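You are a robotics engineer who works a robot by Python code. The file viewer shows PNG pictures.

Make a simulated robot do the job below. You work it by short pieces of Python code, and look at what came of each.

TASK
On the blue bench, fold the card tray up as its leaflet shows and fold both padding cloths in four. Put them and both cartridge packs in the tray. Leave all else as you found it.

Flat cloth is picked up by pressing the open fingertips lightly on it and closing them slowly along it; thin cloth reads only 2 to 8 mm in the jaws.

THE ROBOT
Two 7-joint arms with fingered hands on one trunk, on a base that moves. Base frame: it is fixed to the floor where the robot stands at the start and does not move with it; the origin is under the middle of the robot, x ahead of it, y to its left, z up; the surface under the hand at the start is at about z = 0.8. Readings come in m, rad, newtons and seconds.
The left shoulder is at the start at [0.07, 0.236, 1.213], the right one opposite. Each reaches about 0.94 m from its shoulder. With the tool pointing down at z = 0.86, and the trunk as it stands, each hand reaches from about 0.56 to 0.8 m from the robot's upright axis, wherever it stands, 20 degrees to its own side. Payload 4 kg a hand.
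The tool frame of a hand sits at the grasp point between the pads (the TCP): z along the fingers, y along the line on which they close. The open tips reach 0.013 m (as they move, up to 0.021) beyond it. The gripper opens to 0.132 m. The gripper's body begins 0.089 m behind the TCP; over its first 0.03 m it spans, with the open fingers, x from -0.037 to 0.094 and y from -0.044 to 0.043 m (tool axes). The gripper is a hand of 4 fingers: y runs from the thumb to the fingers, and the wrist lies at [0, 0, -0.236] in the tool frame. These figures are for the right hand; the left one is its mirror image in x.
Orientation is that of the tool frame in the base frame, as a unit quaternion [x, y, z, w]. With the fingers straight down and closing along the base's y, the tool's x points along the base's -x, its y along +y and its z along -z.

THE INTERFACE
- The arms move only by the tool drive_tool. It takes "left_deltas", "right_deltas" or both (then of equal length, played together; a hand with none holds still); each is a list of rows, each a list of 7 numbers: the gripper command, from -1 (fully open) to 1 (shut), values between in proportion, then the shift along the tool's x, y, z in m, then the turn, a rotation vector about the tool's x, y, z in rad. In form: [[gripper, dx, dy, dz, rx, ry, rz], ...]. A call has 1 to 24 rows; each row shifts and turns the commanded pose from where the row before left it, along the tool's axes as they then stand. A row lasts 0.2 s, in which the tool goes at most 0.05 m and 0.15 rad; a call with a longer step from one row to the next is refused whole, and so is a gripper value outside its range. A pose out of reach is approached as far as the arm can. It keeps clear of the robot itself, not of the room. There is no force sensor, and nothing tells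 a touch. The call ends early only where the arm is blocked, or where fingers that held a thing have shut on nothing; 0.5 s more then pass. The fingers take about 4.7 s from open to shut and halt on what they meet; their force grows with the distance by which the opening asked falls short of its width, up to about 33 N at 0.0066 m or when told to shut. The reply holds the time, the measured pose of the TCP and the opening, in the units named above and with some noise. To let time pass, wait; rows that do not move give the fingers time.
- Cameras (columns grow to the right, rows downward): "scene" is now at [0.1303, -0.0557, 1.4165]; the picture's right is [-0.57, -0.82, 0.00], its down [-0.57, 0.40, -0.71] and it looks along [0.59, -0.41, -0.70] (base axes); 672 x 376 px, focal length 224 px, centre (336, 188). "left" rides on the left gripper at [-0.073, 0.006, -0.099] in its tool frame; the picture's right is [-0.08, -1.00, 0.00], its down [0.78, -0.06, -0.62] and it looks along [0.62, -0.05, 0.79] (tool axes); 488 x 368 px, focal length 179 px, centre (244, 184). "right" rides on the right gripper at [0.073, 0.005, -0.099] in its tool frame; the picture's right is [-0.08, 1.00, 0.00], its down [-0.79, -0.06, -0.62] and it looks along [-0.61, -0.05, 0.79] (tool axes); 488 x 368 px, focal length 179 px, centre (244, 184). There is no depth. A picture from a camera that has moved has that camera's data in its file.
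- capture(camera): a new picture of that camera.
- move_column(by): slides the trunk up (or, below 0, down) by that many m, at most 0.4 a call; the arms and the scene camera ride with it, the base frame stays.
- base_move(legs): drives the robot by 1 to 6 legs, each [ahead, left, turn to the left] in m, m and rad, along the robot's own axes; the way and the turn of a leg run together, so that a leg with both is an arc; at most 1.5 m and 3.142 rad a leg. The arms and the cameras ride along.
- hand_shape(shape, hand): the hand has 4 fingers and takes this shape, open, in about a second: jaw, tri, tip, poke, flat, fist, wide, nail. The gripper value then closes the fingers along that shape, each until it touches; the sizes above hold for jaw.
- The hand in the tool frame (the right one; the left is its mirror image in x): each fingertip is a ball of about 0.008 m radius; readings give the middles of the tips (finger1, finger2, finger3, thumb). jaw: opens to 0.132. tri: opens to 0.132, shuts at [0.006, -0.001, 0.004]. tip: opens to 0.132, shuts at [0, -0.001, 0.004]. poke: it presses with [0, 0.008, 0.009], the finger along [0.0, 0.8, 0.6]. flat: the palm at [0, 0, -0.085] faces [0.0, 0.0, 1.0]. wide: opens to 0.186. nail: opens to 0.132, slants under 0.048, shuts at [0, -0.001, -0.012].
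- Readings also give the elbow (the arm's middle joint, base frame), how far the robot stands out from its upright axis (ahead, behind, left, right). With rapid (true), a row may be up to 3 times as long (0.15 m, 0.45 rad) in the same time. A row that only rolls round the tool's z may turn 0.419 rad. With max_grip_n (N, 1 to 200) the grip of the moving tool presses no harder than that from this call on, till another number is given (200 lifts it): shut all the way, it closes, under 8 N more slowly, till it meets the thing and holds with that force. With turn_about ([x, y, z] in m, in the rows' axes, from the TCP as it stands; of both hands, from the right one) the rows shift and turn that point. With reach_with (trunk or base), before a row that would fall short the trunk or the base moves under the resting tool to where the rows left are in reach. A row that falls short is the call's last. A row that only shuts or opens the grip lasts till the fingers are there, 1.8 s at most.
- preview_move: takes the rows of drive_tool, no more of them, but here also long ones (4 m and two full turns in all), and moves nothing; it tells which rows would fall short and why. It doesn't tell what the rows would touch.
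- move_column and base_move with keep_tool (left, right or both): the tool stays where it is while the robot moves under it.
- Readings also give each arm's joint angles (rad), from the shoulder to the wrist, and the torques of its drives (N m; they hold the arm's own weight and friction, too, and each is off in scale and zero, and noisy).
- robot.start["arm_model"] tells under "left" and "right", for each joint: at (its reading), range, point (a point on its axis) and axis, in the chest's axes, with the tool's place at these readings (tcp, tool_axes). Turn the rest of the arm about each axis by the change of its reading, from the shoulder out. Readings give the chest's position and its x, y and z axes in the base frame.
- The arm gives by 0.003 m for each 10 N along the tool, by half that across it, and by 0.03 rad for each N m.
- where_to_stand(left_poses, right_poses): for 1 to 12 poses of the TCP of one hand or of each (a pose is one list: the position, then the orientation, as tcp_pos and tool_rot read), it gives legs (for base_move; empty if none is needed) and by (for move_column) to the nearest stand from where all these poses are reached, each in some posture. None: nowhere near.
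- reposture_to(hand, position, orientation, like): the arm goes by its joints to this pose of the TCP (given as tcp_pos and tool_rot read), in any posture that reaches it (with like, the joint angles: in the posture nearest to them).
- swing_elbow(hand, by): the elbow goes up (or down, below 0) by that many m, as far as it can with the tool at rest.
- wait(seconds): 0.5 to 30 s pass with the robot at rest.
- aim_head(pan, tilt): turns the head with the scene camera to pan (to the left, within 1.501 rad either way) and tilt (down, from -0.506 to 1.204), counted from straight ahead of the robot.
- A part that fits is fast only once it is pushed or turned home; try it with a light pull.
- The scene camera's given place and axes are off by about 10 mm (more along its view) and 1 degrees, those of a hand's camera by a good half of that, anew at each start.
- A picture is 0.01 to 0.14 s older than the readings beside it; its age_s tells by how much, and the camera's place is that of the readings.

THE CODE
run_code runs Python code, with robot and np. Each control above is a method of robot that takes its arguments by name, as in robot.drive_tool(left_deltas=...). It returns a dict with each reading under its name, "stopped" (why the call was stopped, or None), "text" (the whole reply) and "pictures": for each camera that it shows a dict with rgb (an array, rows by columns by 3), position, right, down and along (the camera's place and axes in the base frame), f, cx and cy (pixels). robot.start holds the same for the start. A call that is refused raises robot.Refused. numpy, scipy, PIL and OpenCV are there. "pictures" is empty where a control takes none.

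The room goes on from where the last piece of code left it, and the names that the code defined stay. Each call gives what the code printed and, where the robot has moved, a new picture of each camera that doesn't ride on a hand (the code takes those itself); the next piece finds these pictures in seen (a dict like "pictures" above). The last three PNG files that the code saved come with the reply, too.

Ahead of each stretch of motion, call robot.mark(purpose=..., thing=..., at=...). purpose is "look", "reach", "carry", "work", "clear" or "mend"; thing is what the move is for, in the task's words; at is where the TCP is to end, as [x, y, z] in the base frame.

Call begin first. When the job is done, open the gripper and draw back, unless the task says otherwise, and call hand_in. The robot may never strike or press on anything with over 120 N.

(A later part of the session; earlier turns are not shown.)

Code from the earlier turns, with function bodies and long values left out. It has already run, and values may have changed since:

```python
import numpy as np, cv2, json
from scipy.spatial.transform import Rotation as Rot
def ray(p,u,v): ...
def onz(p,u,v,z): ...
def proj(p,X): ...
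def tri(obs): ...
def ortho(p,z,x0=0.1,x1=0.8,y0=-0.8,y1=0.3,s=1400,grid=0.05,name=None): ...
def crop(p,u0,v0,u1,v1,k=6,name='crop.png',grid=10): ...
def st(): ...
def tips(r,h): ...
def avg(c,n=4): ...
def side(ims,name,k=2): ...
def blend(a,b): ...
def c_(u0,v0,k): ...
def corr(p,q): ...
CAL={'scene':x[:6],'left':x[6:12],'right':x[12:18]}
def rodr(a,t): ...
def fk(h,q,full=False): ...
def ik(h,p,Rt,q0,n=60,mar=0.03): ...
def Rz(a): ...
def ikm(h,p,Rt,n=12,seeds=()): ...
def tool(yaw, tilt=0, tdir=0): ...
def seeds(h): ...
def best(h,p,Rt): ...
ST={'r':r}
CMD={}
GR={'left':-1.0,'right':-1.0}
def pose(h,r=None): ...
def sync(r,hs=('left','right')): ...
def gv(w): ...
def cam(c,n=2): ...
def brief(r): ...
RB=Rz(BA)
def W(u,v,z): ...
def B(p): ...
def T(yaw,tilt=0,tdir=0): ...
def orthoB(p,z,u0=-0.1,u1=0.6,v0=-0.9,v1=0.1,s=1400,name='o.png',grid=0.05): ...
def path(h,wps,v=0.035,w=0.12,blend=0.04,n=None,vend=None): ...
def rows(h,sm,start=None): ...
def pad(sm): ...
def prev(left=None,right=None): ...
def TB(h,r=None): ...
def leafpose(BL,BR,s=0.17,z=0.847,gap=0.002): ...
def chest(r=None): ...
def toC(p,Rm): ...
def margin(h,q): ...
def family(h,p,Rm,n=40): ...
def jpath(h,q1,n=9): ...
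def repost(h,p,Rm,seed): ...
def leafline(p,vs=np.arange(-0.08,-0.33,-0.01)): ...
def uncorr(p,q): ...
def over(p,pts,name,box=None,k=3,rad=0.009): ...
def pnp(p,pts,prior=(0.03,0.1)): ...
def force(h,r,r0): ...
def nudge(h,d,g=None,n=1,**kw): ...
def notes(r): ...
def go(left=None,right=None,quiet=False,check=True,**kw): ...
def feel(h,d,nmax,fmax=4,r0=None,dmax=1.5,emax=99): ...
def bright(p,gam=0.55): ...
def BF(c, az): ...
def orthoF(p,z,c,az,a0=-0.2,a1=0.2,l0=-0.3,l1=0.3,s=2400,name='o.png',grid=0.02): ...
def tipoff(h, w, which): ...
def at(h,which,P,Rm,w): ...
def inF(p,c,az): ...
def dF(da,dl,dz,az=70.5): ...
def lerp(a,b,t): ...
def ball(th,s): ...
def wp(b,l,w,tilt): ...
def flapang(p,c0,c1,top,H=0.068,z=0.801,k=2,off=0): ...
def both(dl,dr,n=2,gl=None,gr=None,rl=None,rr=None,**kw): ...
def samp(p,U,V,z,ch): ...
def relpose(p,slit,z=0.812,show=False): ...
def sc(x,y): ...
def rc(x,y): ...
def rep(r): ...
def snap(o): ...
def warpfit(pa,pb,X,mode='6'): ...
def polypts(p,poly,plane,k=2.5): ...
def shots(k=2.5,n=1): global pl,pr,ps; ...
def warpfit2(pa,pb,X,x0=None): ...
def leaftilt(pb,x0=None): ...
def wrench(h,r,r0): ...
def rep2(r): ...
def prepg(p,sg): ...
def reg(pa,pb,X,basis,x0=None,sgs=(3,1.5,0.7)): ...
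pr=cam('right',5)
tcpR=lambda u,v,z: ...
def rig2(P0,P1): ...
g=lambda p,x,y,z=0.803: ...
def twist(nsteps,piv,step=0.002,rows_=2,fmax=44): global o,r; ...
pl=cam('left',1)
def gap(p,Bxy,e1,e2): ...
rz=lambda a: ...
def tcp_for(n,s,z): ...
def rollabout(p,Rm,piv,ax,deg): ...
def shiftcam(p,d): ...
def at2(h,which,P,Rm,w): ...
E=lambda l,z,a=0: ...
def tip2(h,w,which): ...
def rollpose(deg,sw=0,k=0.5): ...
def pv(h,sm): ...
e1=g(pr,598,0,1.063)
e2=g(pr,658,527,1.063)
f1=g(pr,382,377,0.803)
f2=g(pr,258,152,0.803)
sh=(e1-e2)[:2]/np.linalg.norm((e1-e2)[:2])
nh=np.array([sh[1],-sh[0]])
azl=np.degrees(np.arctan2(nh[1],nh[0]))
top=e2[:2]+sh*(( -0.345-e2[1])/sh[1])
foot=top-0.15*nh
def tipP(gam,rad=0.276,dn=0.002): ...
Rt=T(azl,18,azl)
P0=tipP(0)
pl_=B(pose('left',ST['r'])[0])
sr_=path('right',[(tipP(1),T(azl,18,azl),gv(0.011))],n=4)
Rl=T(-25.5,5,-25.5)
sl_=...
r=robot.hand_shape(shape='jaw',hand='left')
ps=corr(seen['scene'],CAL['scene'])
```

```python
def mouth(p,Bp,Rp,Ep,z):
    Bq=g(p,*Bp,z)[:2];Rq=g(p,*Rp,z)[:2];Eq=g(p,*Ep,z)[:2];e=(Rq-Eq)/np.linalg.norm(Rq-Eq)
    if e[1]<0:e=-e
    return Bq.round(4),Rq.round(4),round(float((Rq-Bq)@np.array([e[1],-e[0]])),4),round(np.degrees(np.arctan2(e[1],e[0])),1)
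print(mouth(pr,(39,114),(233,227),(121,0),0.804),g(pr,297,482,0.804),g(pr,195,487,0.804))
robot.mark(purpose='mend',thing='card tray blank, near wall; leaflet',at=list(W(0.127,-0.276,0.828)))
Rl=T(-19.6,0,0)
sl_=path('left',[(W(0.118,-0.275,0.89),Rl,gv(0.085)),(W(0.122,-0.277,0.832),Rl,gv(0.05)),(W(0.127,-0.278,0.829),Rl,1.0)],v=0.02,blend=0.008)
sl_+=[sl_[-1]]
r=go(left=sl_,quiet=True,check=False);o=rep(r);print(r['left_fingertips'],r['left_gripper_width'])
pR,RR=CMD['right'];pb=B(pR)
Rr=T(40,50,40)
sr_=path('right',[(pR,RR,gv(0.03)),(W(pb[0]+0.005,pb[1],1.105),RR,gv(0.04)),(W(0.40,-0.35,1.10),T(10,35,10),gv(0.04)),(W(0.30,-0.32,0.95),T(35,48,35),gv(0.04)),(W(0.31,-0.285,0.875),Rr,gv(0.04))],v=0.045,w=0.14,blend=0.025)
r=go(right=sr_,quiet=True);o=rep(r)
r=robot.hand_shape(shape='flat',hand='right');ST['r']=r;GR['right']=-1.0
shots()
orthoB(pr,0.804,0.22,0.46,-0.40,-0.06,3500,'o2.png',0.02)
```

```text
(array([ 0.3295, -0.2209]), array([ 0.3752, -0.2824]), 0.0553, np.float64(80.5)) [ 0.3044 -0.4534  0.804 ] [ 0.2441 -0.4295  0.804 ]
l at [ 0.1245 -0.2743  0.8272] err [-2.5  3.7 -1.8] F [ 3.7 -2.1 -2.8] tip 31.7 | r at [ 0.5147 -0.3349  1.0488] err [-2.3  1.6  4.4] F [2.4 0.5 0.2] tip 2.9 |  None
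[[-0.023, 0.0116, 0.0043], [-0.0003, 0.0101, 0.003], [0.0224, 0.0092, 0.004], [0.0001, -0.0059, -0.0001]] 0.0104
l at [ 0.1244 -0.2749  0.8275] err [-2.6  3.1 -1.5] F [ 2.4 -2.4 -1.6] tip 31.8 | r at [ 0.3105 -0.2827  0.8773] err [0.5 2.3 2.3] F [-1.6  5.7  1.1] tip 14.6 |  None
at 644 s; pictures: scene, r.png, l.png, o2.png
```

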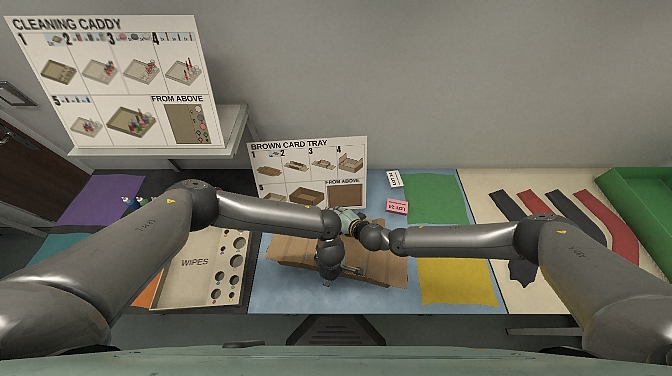

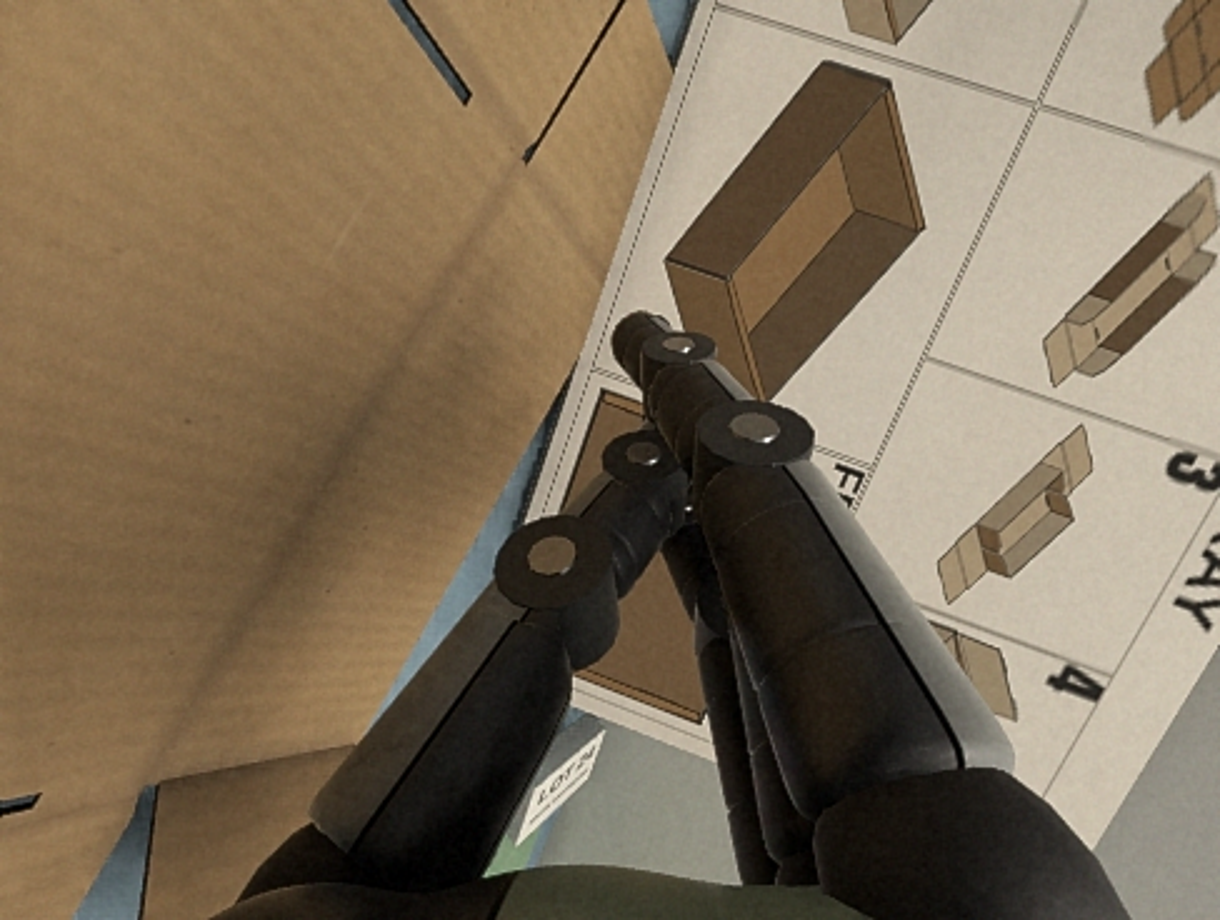

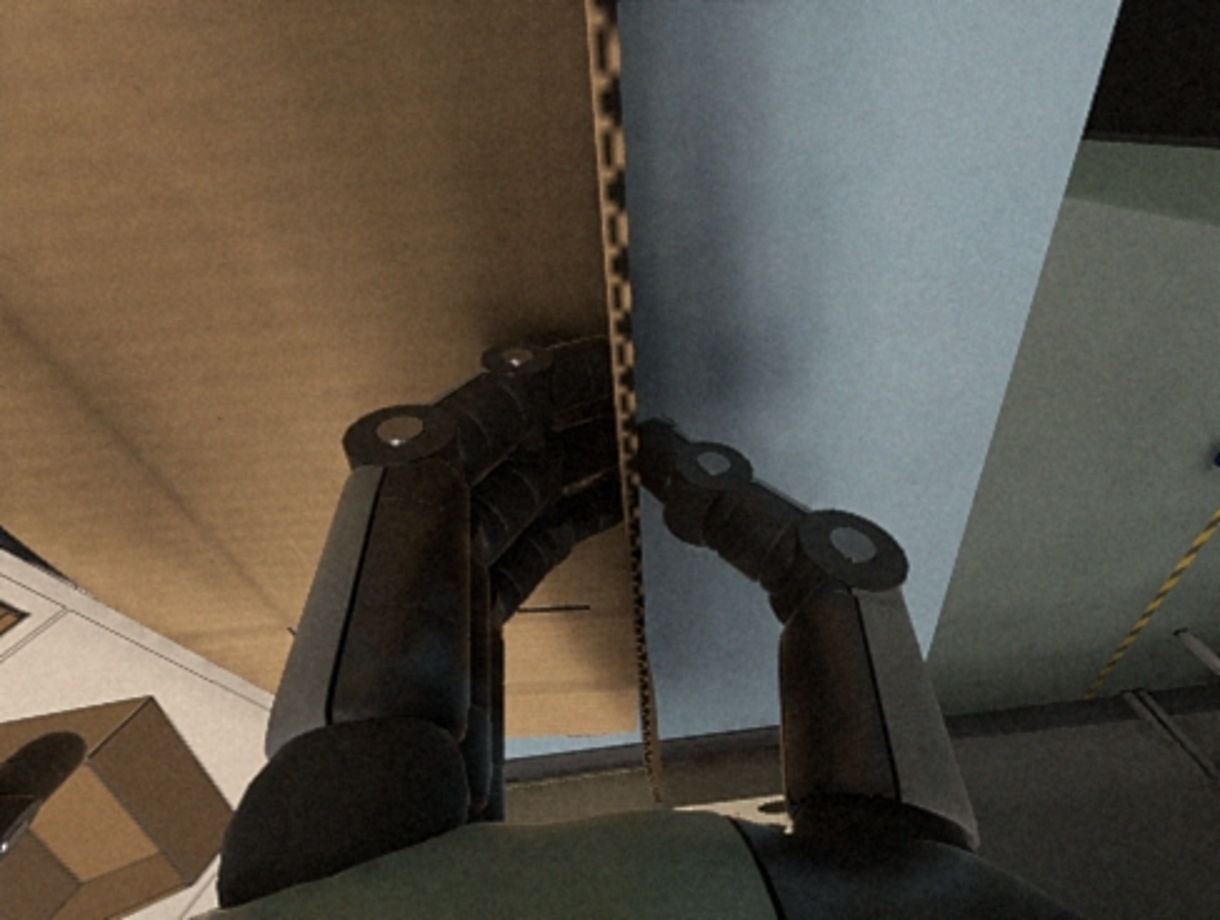

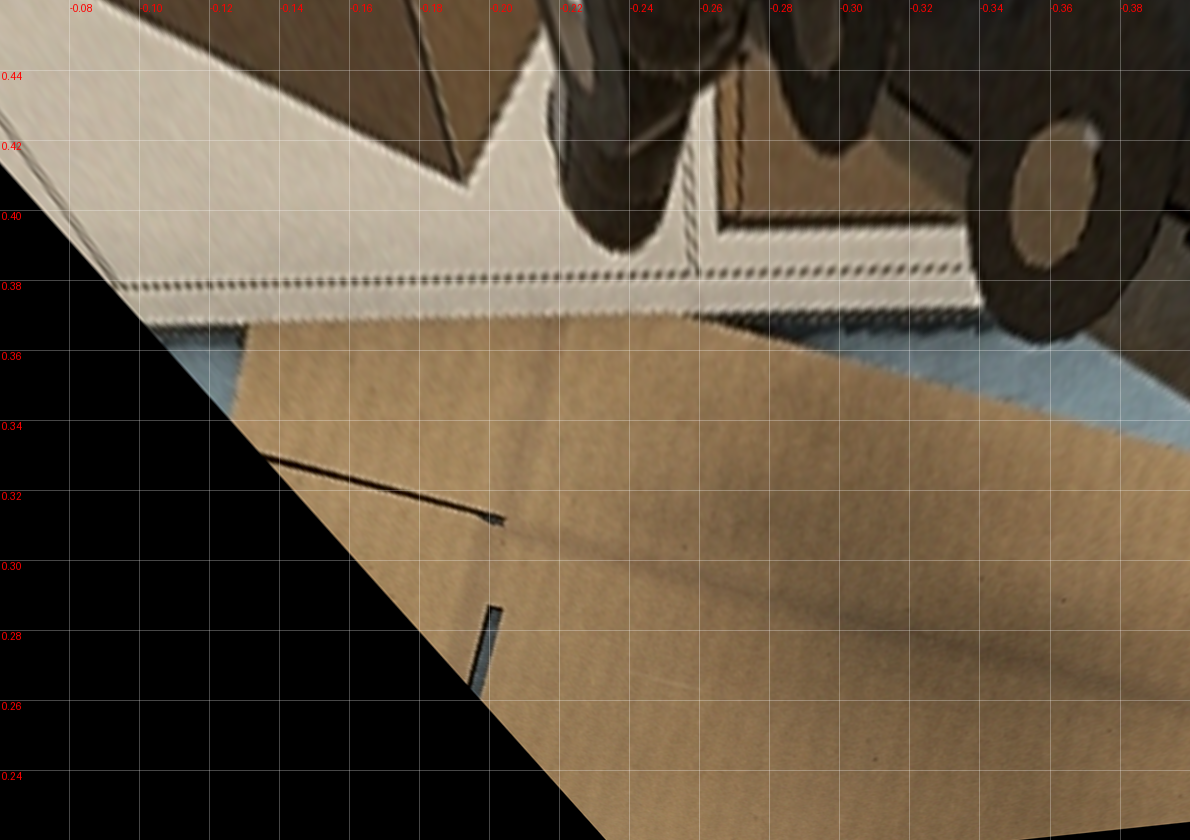

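```python
rl0=ST['r'];r00=ST['r']
robot.mark(purpose='mend',thing='card tray blank caught in the leaflet foot',at=list(W(0.39,-0.228,0.84)))
pL,RL=CMD['left']
sr_=path('right',[(W(0.335,-0.222,0.845),Rr,-1.0),(W(0.351,-0.219,0.838),Rr,-1.0)],n=4,blend=0.008)
r=go(right=sr_,quiet=True,check=False);o=rep(r)
r=both([0.028,-0.014,0],[0.036,-0.014,0],n=3);o=rep(r)
for i in range(5):
    r=both([-0.004,0.0,0],[0.004,0,-0.0008],n=1);o=rep(r)
    if o['left'][0]>24 or np.linalg.norm(o['right'])>36:break
shots()
orthoB(pr,0.804,0.26,0.48,-0.38,-0.08,4000,'o2.png',0.02)
```

```text
l at [ 0.126  -0.2737  0.8276] err [-1.   4.3 -1.4] F [2.9 1.4 0.6] tip 1.0 | r at [ 0.3498 -0.2156  0.8416] err [-1.2  3.4  3.6] F [-12.2  -9.5  13.2] tip 5.1 |  None
l at [ 0.1508 -0.2864  0.8277] err [-4.2  5.6 -1.3] F [-0.4  3.6 -1.4] tip 1.0 | r at [ 0.3776 -0.2254  0.8441] err [-9.4  7.6  6.1] F [-25.9  -6.7  18.6] tip 9.0 |  None
l at [ 0.1495 -0.2879  0.8276] err [-1.5  4.1 -1.4] F [ 3.8  2.2 -1.7] tip 1.0 | r at [ 0.3775 -0.2259  0.8444] err [-13.5   7.1   7.2] F [-36.9 -10.6  24.9] tip 10.0 |  None
at 647 s; pictures: scene, r.png, l.png, o2.png
```

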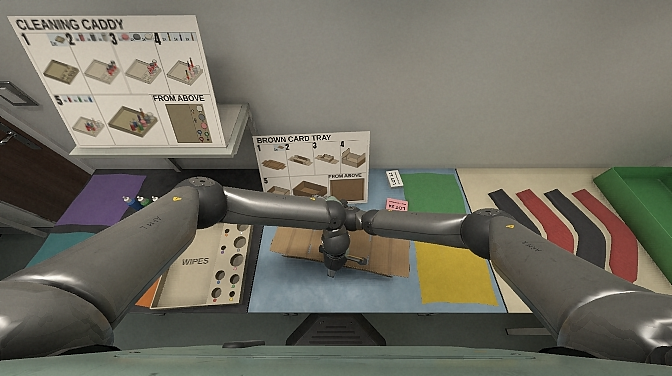

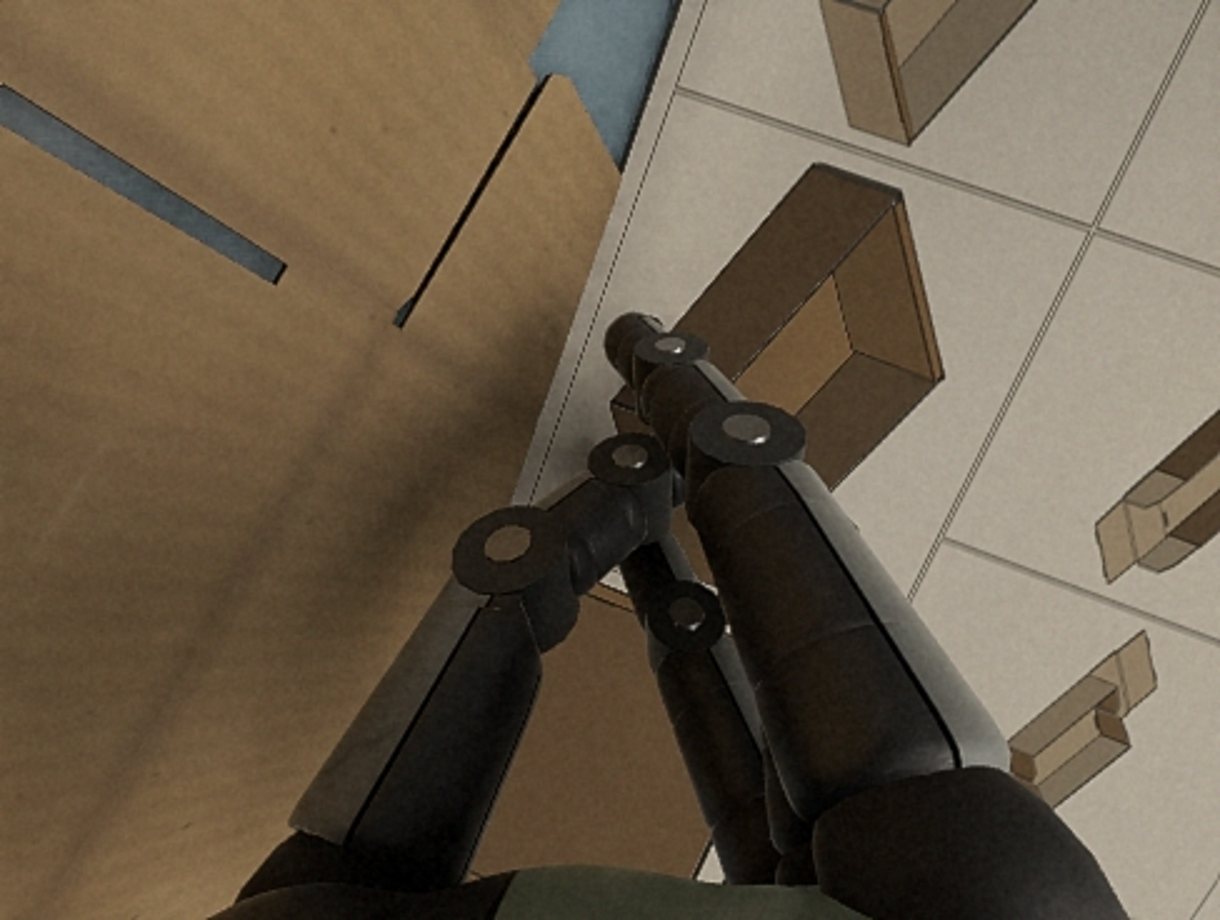

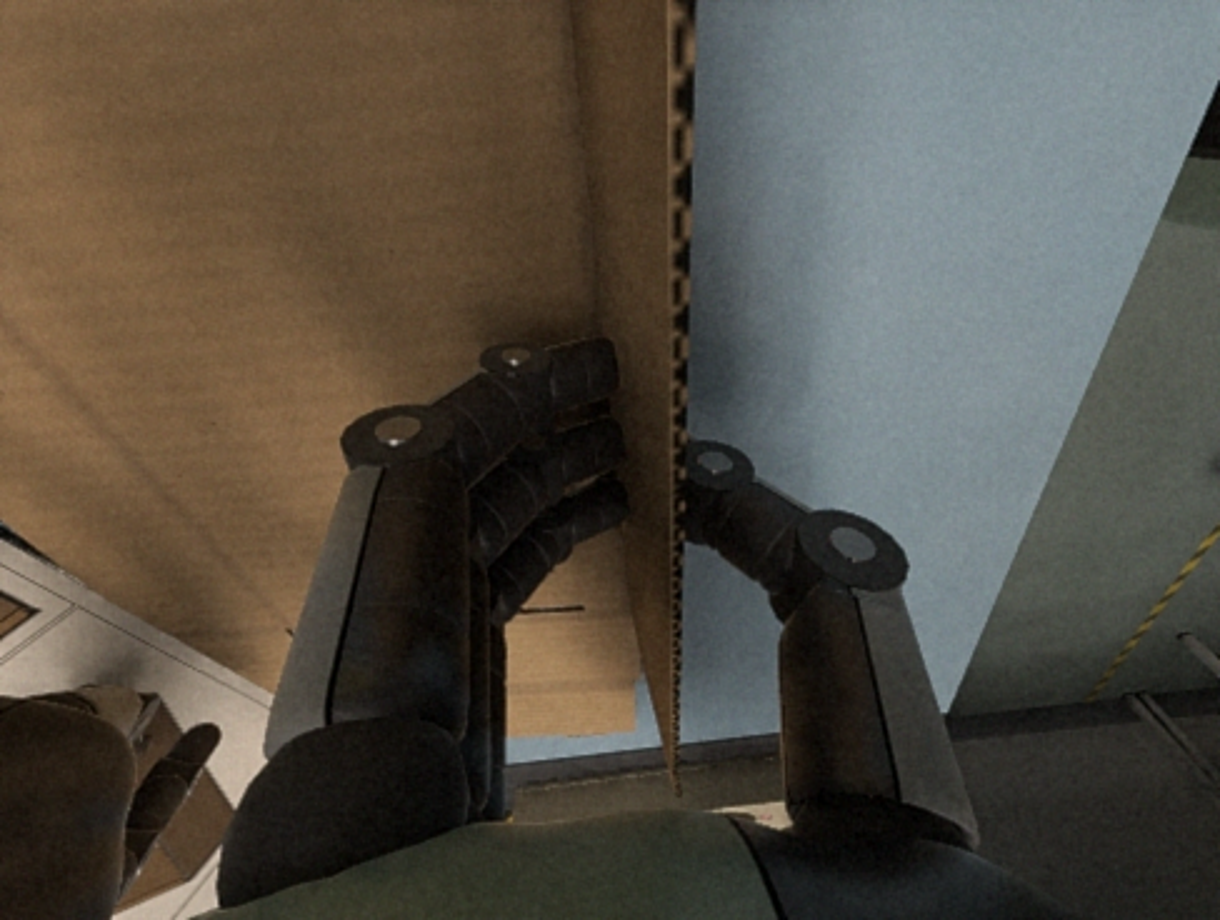

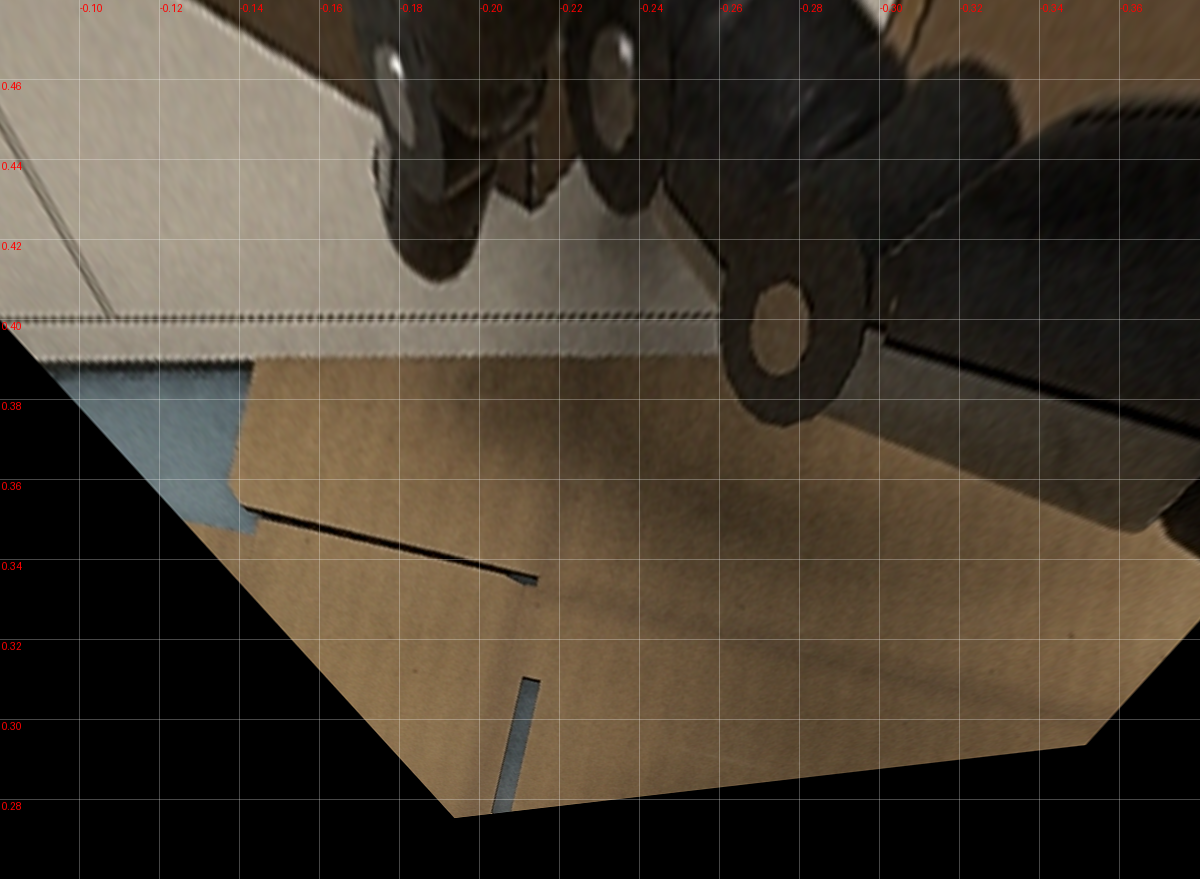

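```python
robot.mark(purpose='mend',thing='card tray blank caught in the leaflet foot',at=list(W(0.125,-0.26,0.828)))
Cw=W(0.405,-0.215,0.81)
pL0,RL0=CMD['left'];uL=(pL0-Cw);uL[2]=0;uL/=np.linalg.norm(uL)
def swingL(deg,pull,dz=0):
    S=Rot.from_rotvec([0,0,np.radians(deg)]).as_matrix();return Cw+S@(pL0+uL*pull-Cw)+[0,0,dz],S@RL0,1.0
pull=0
for pull in (0.008,0.014,0.019,0.024):
    r=go(left=[swingL(0,pull)],quiet=True);o=rep(r)
    if o['left'][0]>27:break
for a in (-11,2,-11):
    a0=0 if a==-11 and 'a_' not in dir() else a_
    r=go(left=[swingL(x,pull) for x in np.linspace(a0,a,4)[1:]],quiet=True,check=False);a_=a;o=rep(r)
shots()
orthoB(pr,0.804,0.26,0.48,-0.38,-0.08,4000,'o2.png',0.02)
```

```text
l at [ 0.1466 -0.2882  0.8275] err [ 3.3  6.1 -1.5] F [10.2  4.  -4.1] tip 1.4 | r at [ 0.3772 -0.2263  0.8444] err [-13.8   6.7   7.2] F [-39.8 -13.2  27.9] tip 9.1 |  None
l at [ 0.1445 -0.2895  0.8275] err [ 6.9  6.6 -1.5] F [15.   5.4 -4.5] tip 2.3 | r at [ 0.3802 -0.2253  0.8428] err [-10.8   7.7   5.6] F [-36.8 -12.   26.1] tip 8.9 |  None
l at [ 0.143  -0.2897  0.8276] err [10.2  7.8 -1.4] F [20.8  6.5 -5.4] tip 3.2 | r at [ 0.3788 -0.2275  0.8445] err [-12.2   5.5   7.3] F [-36.6 -12.6  26.8] tip 8.9 |  None
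l at [ 0.141  -0.2902  0.8279] err [12.9  8.8 -1.1] F [25.4  8.3 -6.9] tip 4.0 | r at [ 0.3772 -0.2293  0.844 ] err [-13.8   3.7   6.8] F [-42.  -17.6  30.4] tip 8.9 |  None
l at [ 0.1311 -0.2406  0.8294] err [14.   4.   0.4] F [25.7 -0.5 -6.6] tip 7.4 | r at [ 0.3751 -0.2244  0.8421] err [-15.9   8.6   4.9] F [-41.3  -9.3  24.5] tip 8.8 |  None
l at [ 0.1376 -0.2992  0.8281] err [ 6.5  9.3 -0.9] F [17.2 10.  -1.7] tip 6.1 | r at [ 0.3772 -0.2278  0.846 ] err [-13.8   5.2   8.8] F [-42.7 -16.8  34.4] tip 9.0 |  None
l at [ 0.1271 -0.2419  0.8295] err [10.   2.7  0.5] F [21.1 -3.  -6.5] tip 6.9 | r at [ 0.3723 -0.2211  0.8424] err [-18.7  11.9   5.2] F [-44.5  -5.3  24.3] tip 8.3 |  None
at 653 s; pictures: scene, r.png, l.png, o2.png
```

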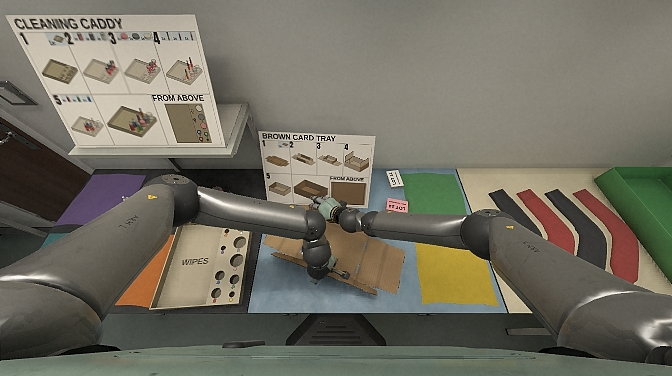

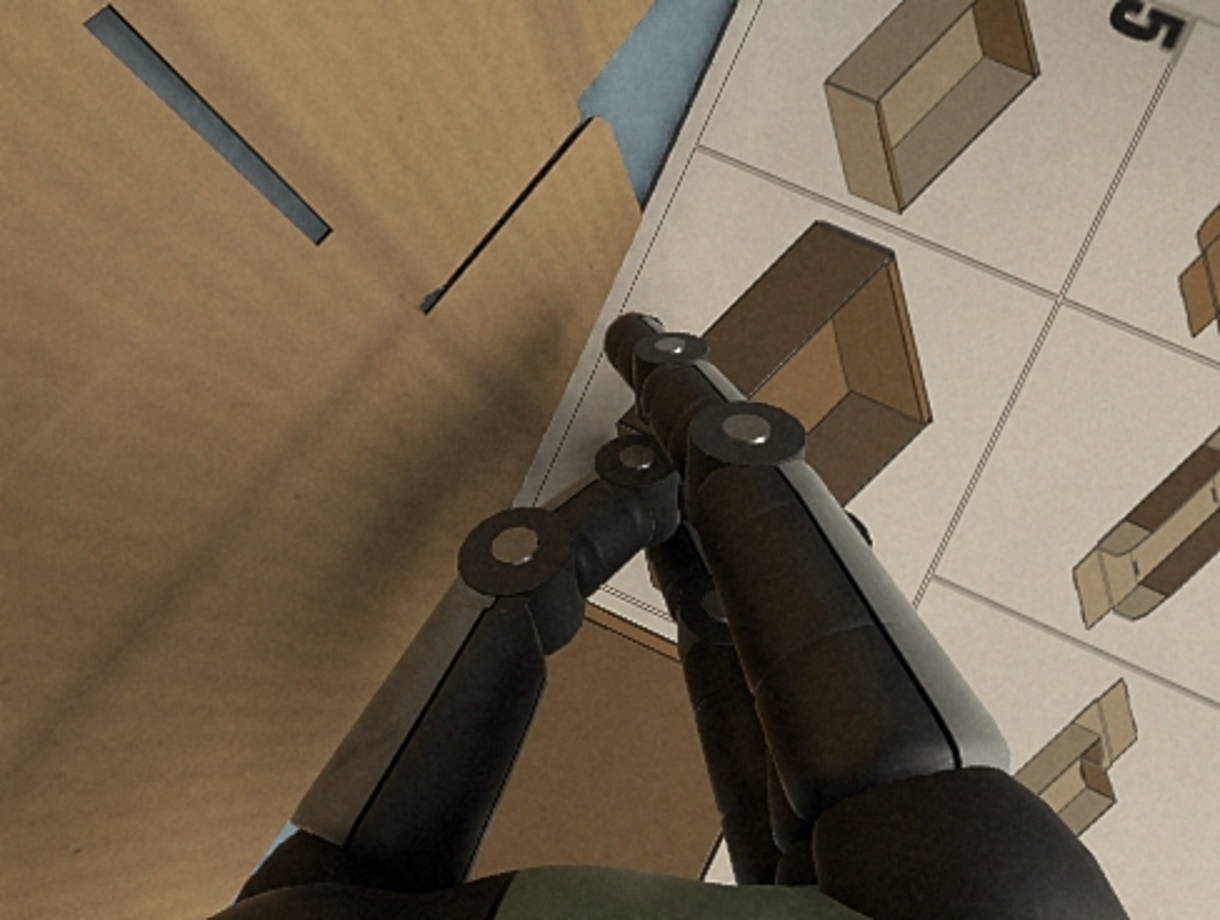

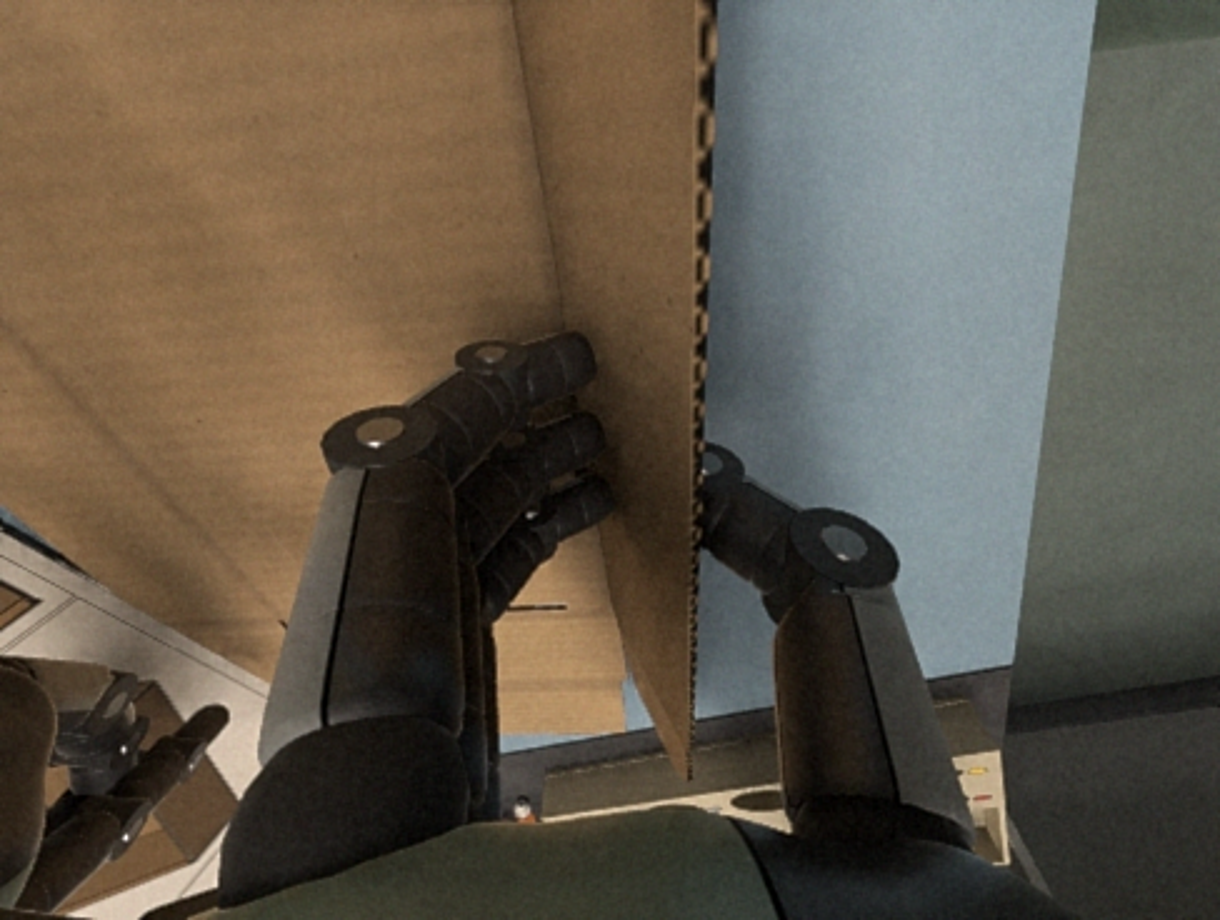

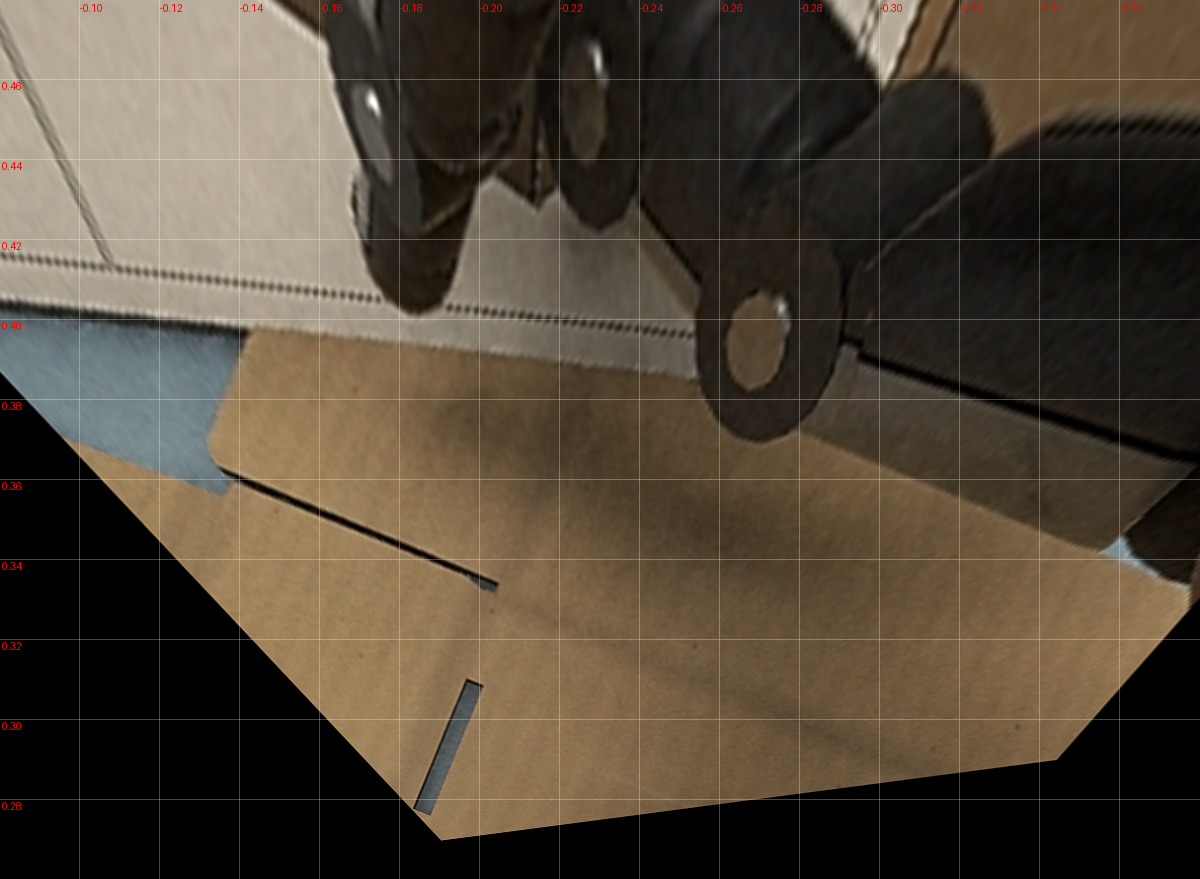

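```python
r=go(left=[swingL(-7,0.014),swingL(-3,0.004),swingL(0,-0.004),swingL(0,-0.012)],right=[(CMD['right'][0]+RB@np.array([0.0,0.006,0.004]),Rr,-1.0)]*2+[(CMD['right'][0]+RB@np.array([0.004,0.006,0.006]),Rr,-1.0),(CMD['right'][0]+RB@np.array([0.009,0.006,0.007]),Rr,-1.0)],quiet=True,check=False);o=rep(r)
shots()
orthoB(pr,0.804,0.26,0.48,-0.38,-0.08,4000,'o2.png',0.02)
```

```text
l at [ 0.1602 -0.2804  0.8277] err [-2.3  8.1 -1.3] F [0.7 8.3 1.7] tip 3.2 | r at [ 0.3902 -0.2229  0.8498] err [-9.8  4.1  5.6] F [-33.2 -16.4  24.9] tip 8.3 |  None
at 657 s; pictures: scene, r.png, l.png, o2.png
```

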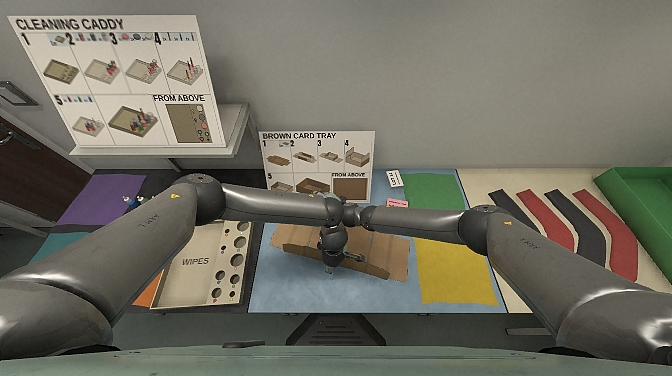

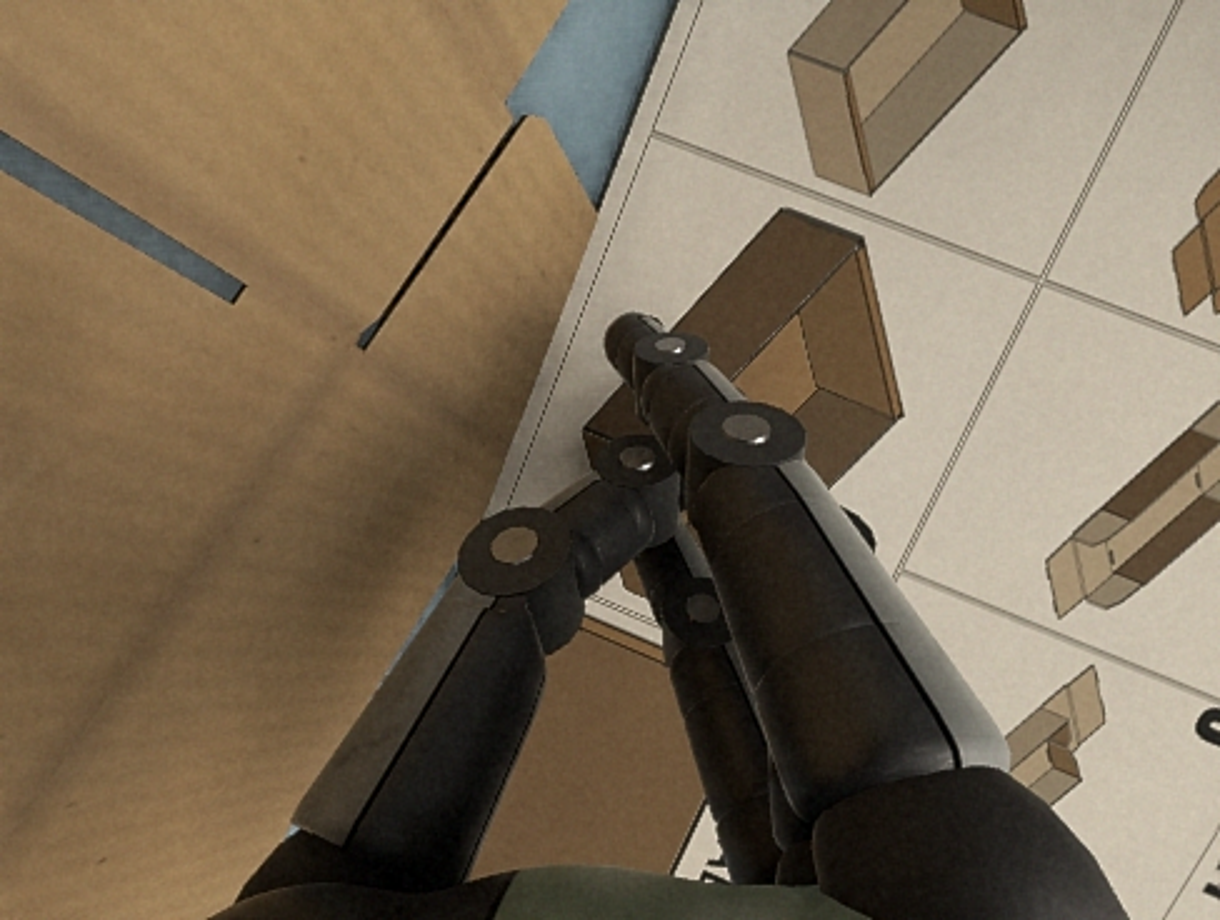

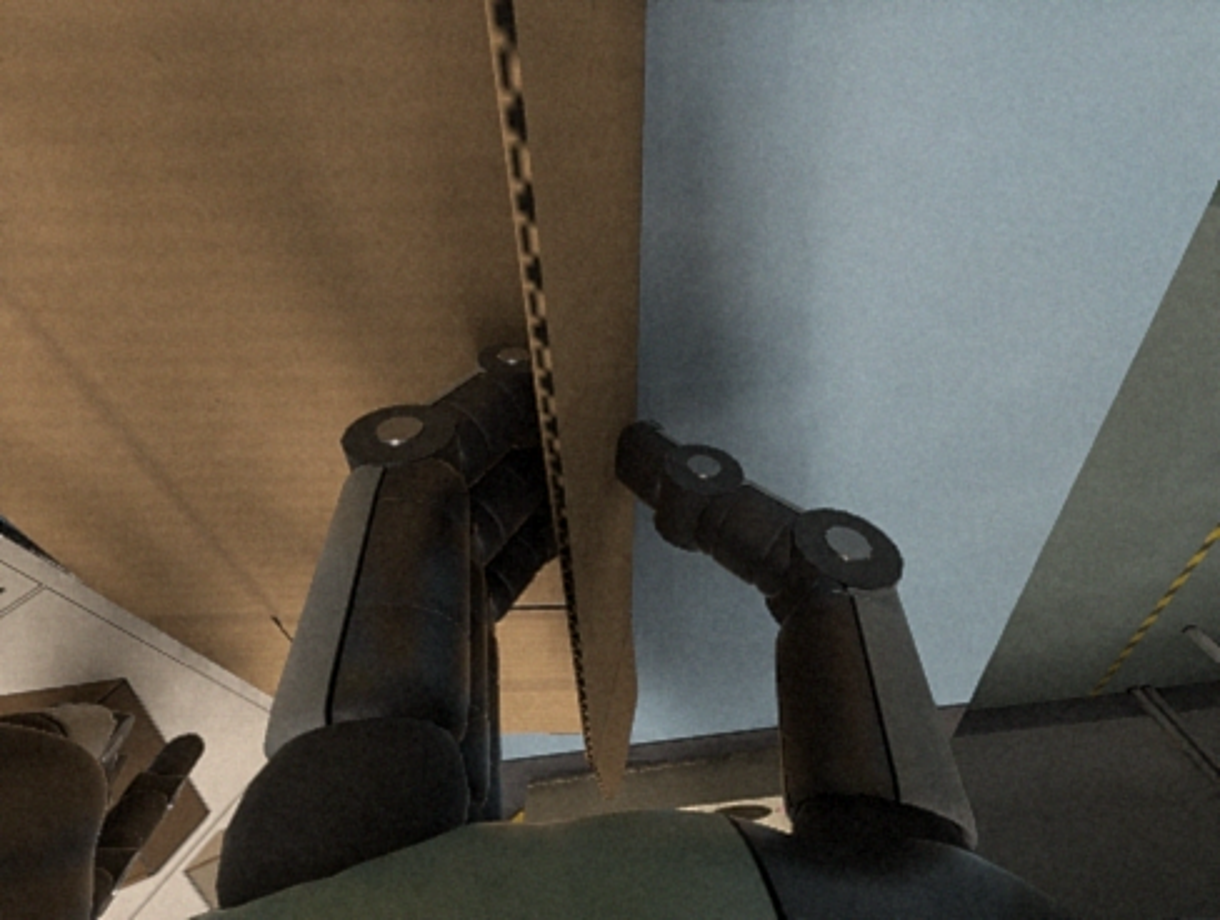

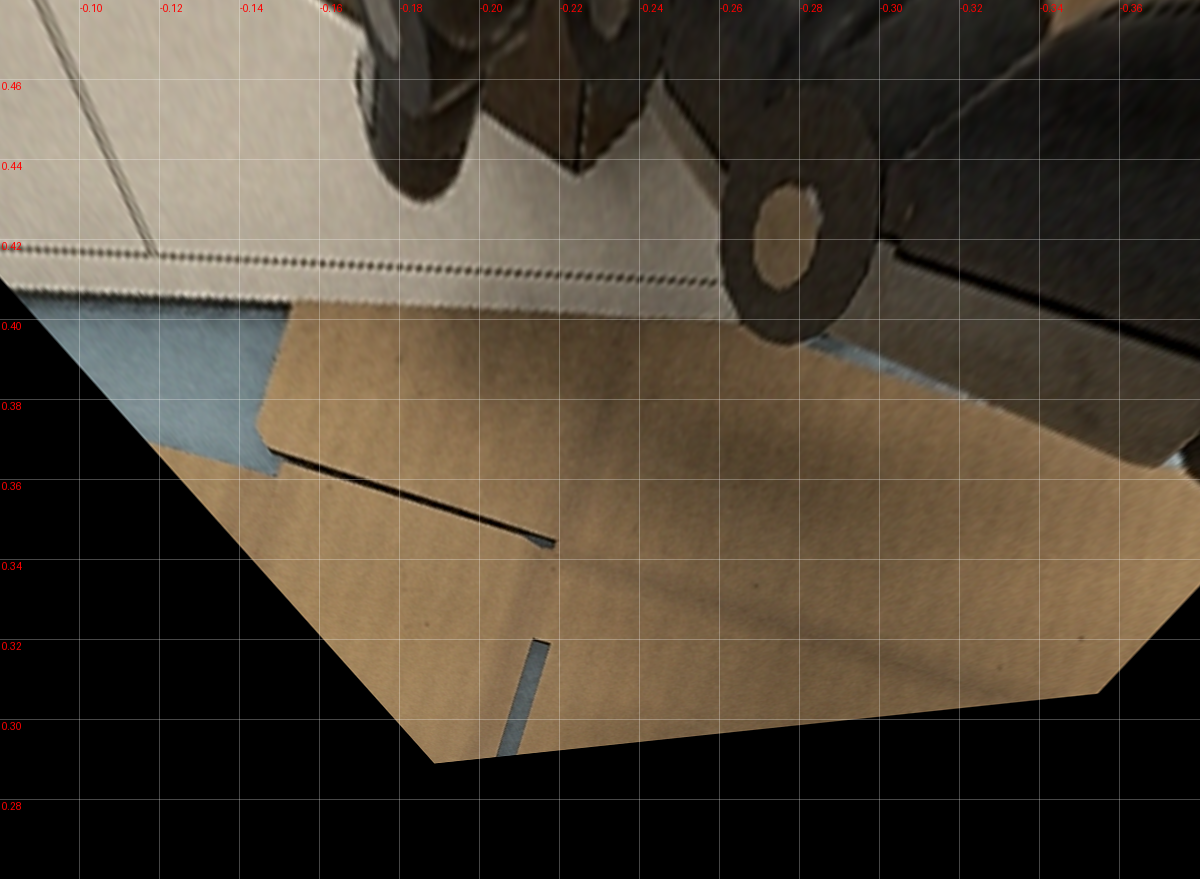

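```python
Cw=W(0.415,-0.222,0.81)
pL0,RL0=CMD['left'];uL=(pL0-Cw);uL[2]=0;uL/=np.linalg.norm(uL)
pull=0.026
r=go(left=[swingL(0,0.013),swingL(0,pull)],quiet=True);o=rep(r)
a_=0
def stroke(a,n=4):
    global a_,r,o
    r=go(left=[swingL(x,pull) for x in np.linspace(a_,a,n+1)[1:]],quiet=True,check=False);a_=a;o=rep(r)
for a in (-12,9,-12,9,-12):
    if np.hypot(*o['left'][:2])<25: pull+=0.003
    stroke(a)
    if np.linalg.norm(pose('right',r)[0]-CMD['right'][0])>0.028:break
print(pull)
shots()
orthoB(pr,0.804,0.26,0.48,-0.38,-0.08,4000,'o2.png',0.02)
```

```text
l at [ 0.1471 -0.2888  0.8282] err [ 9.8  6.4 -0.8] F [17.8  5.  -3. ] tip 4.0 | r at [ 0.3923 -0.2231  0.8489] err [-7.7  3.9  4.7] F [-28.6 -11.7  20. ] tip 8.3 |  None
l at [ 0.1295 -0.2367  0.8294] err [ 4.3 -0.8  0.4] F [12.2 -7.9 -5. ] tip 6.7 | r at [ 0.3796 -0.2138  0.8506] err [-20.4  13.2   6.4] F [-46.9  -5.   27.1] tip 10.8 |  None
l at [ 0.1454 -0.3283  0.8273] err [-1.3 11.8 -1.7] F [ 4.8 13.9  0.3] tip 5.3 | r at [ 0.3857 -0.2218  0.8545] err [-14.3   5.2  10.3] F [-40.3 -16.6  33.1] tip 12.6 |  None
l at [ 0.115  -0.2416  0.8301] err [-4.2 -5.4  1.1] F [  4.3 -14.8  -4.9] tip 2.7 | r at [ 0.371  -0.2107  0.8538] err [-29.   16.3   9.6] F [-55.5  -0.1  30.1] tip 8.7 |  None
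0.035
at 664 s; pictures: scene, r.png, l.png, o2.png
```

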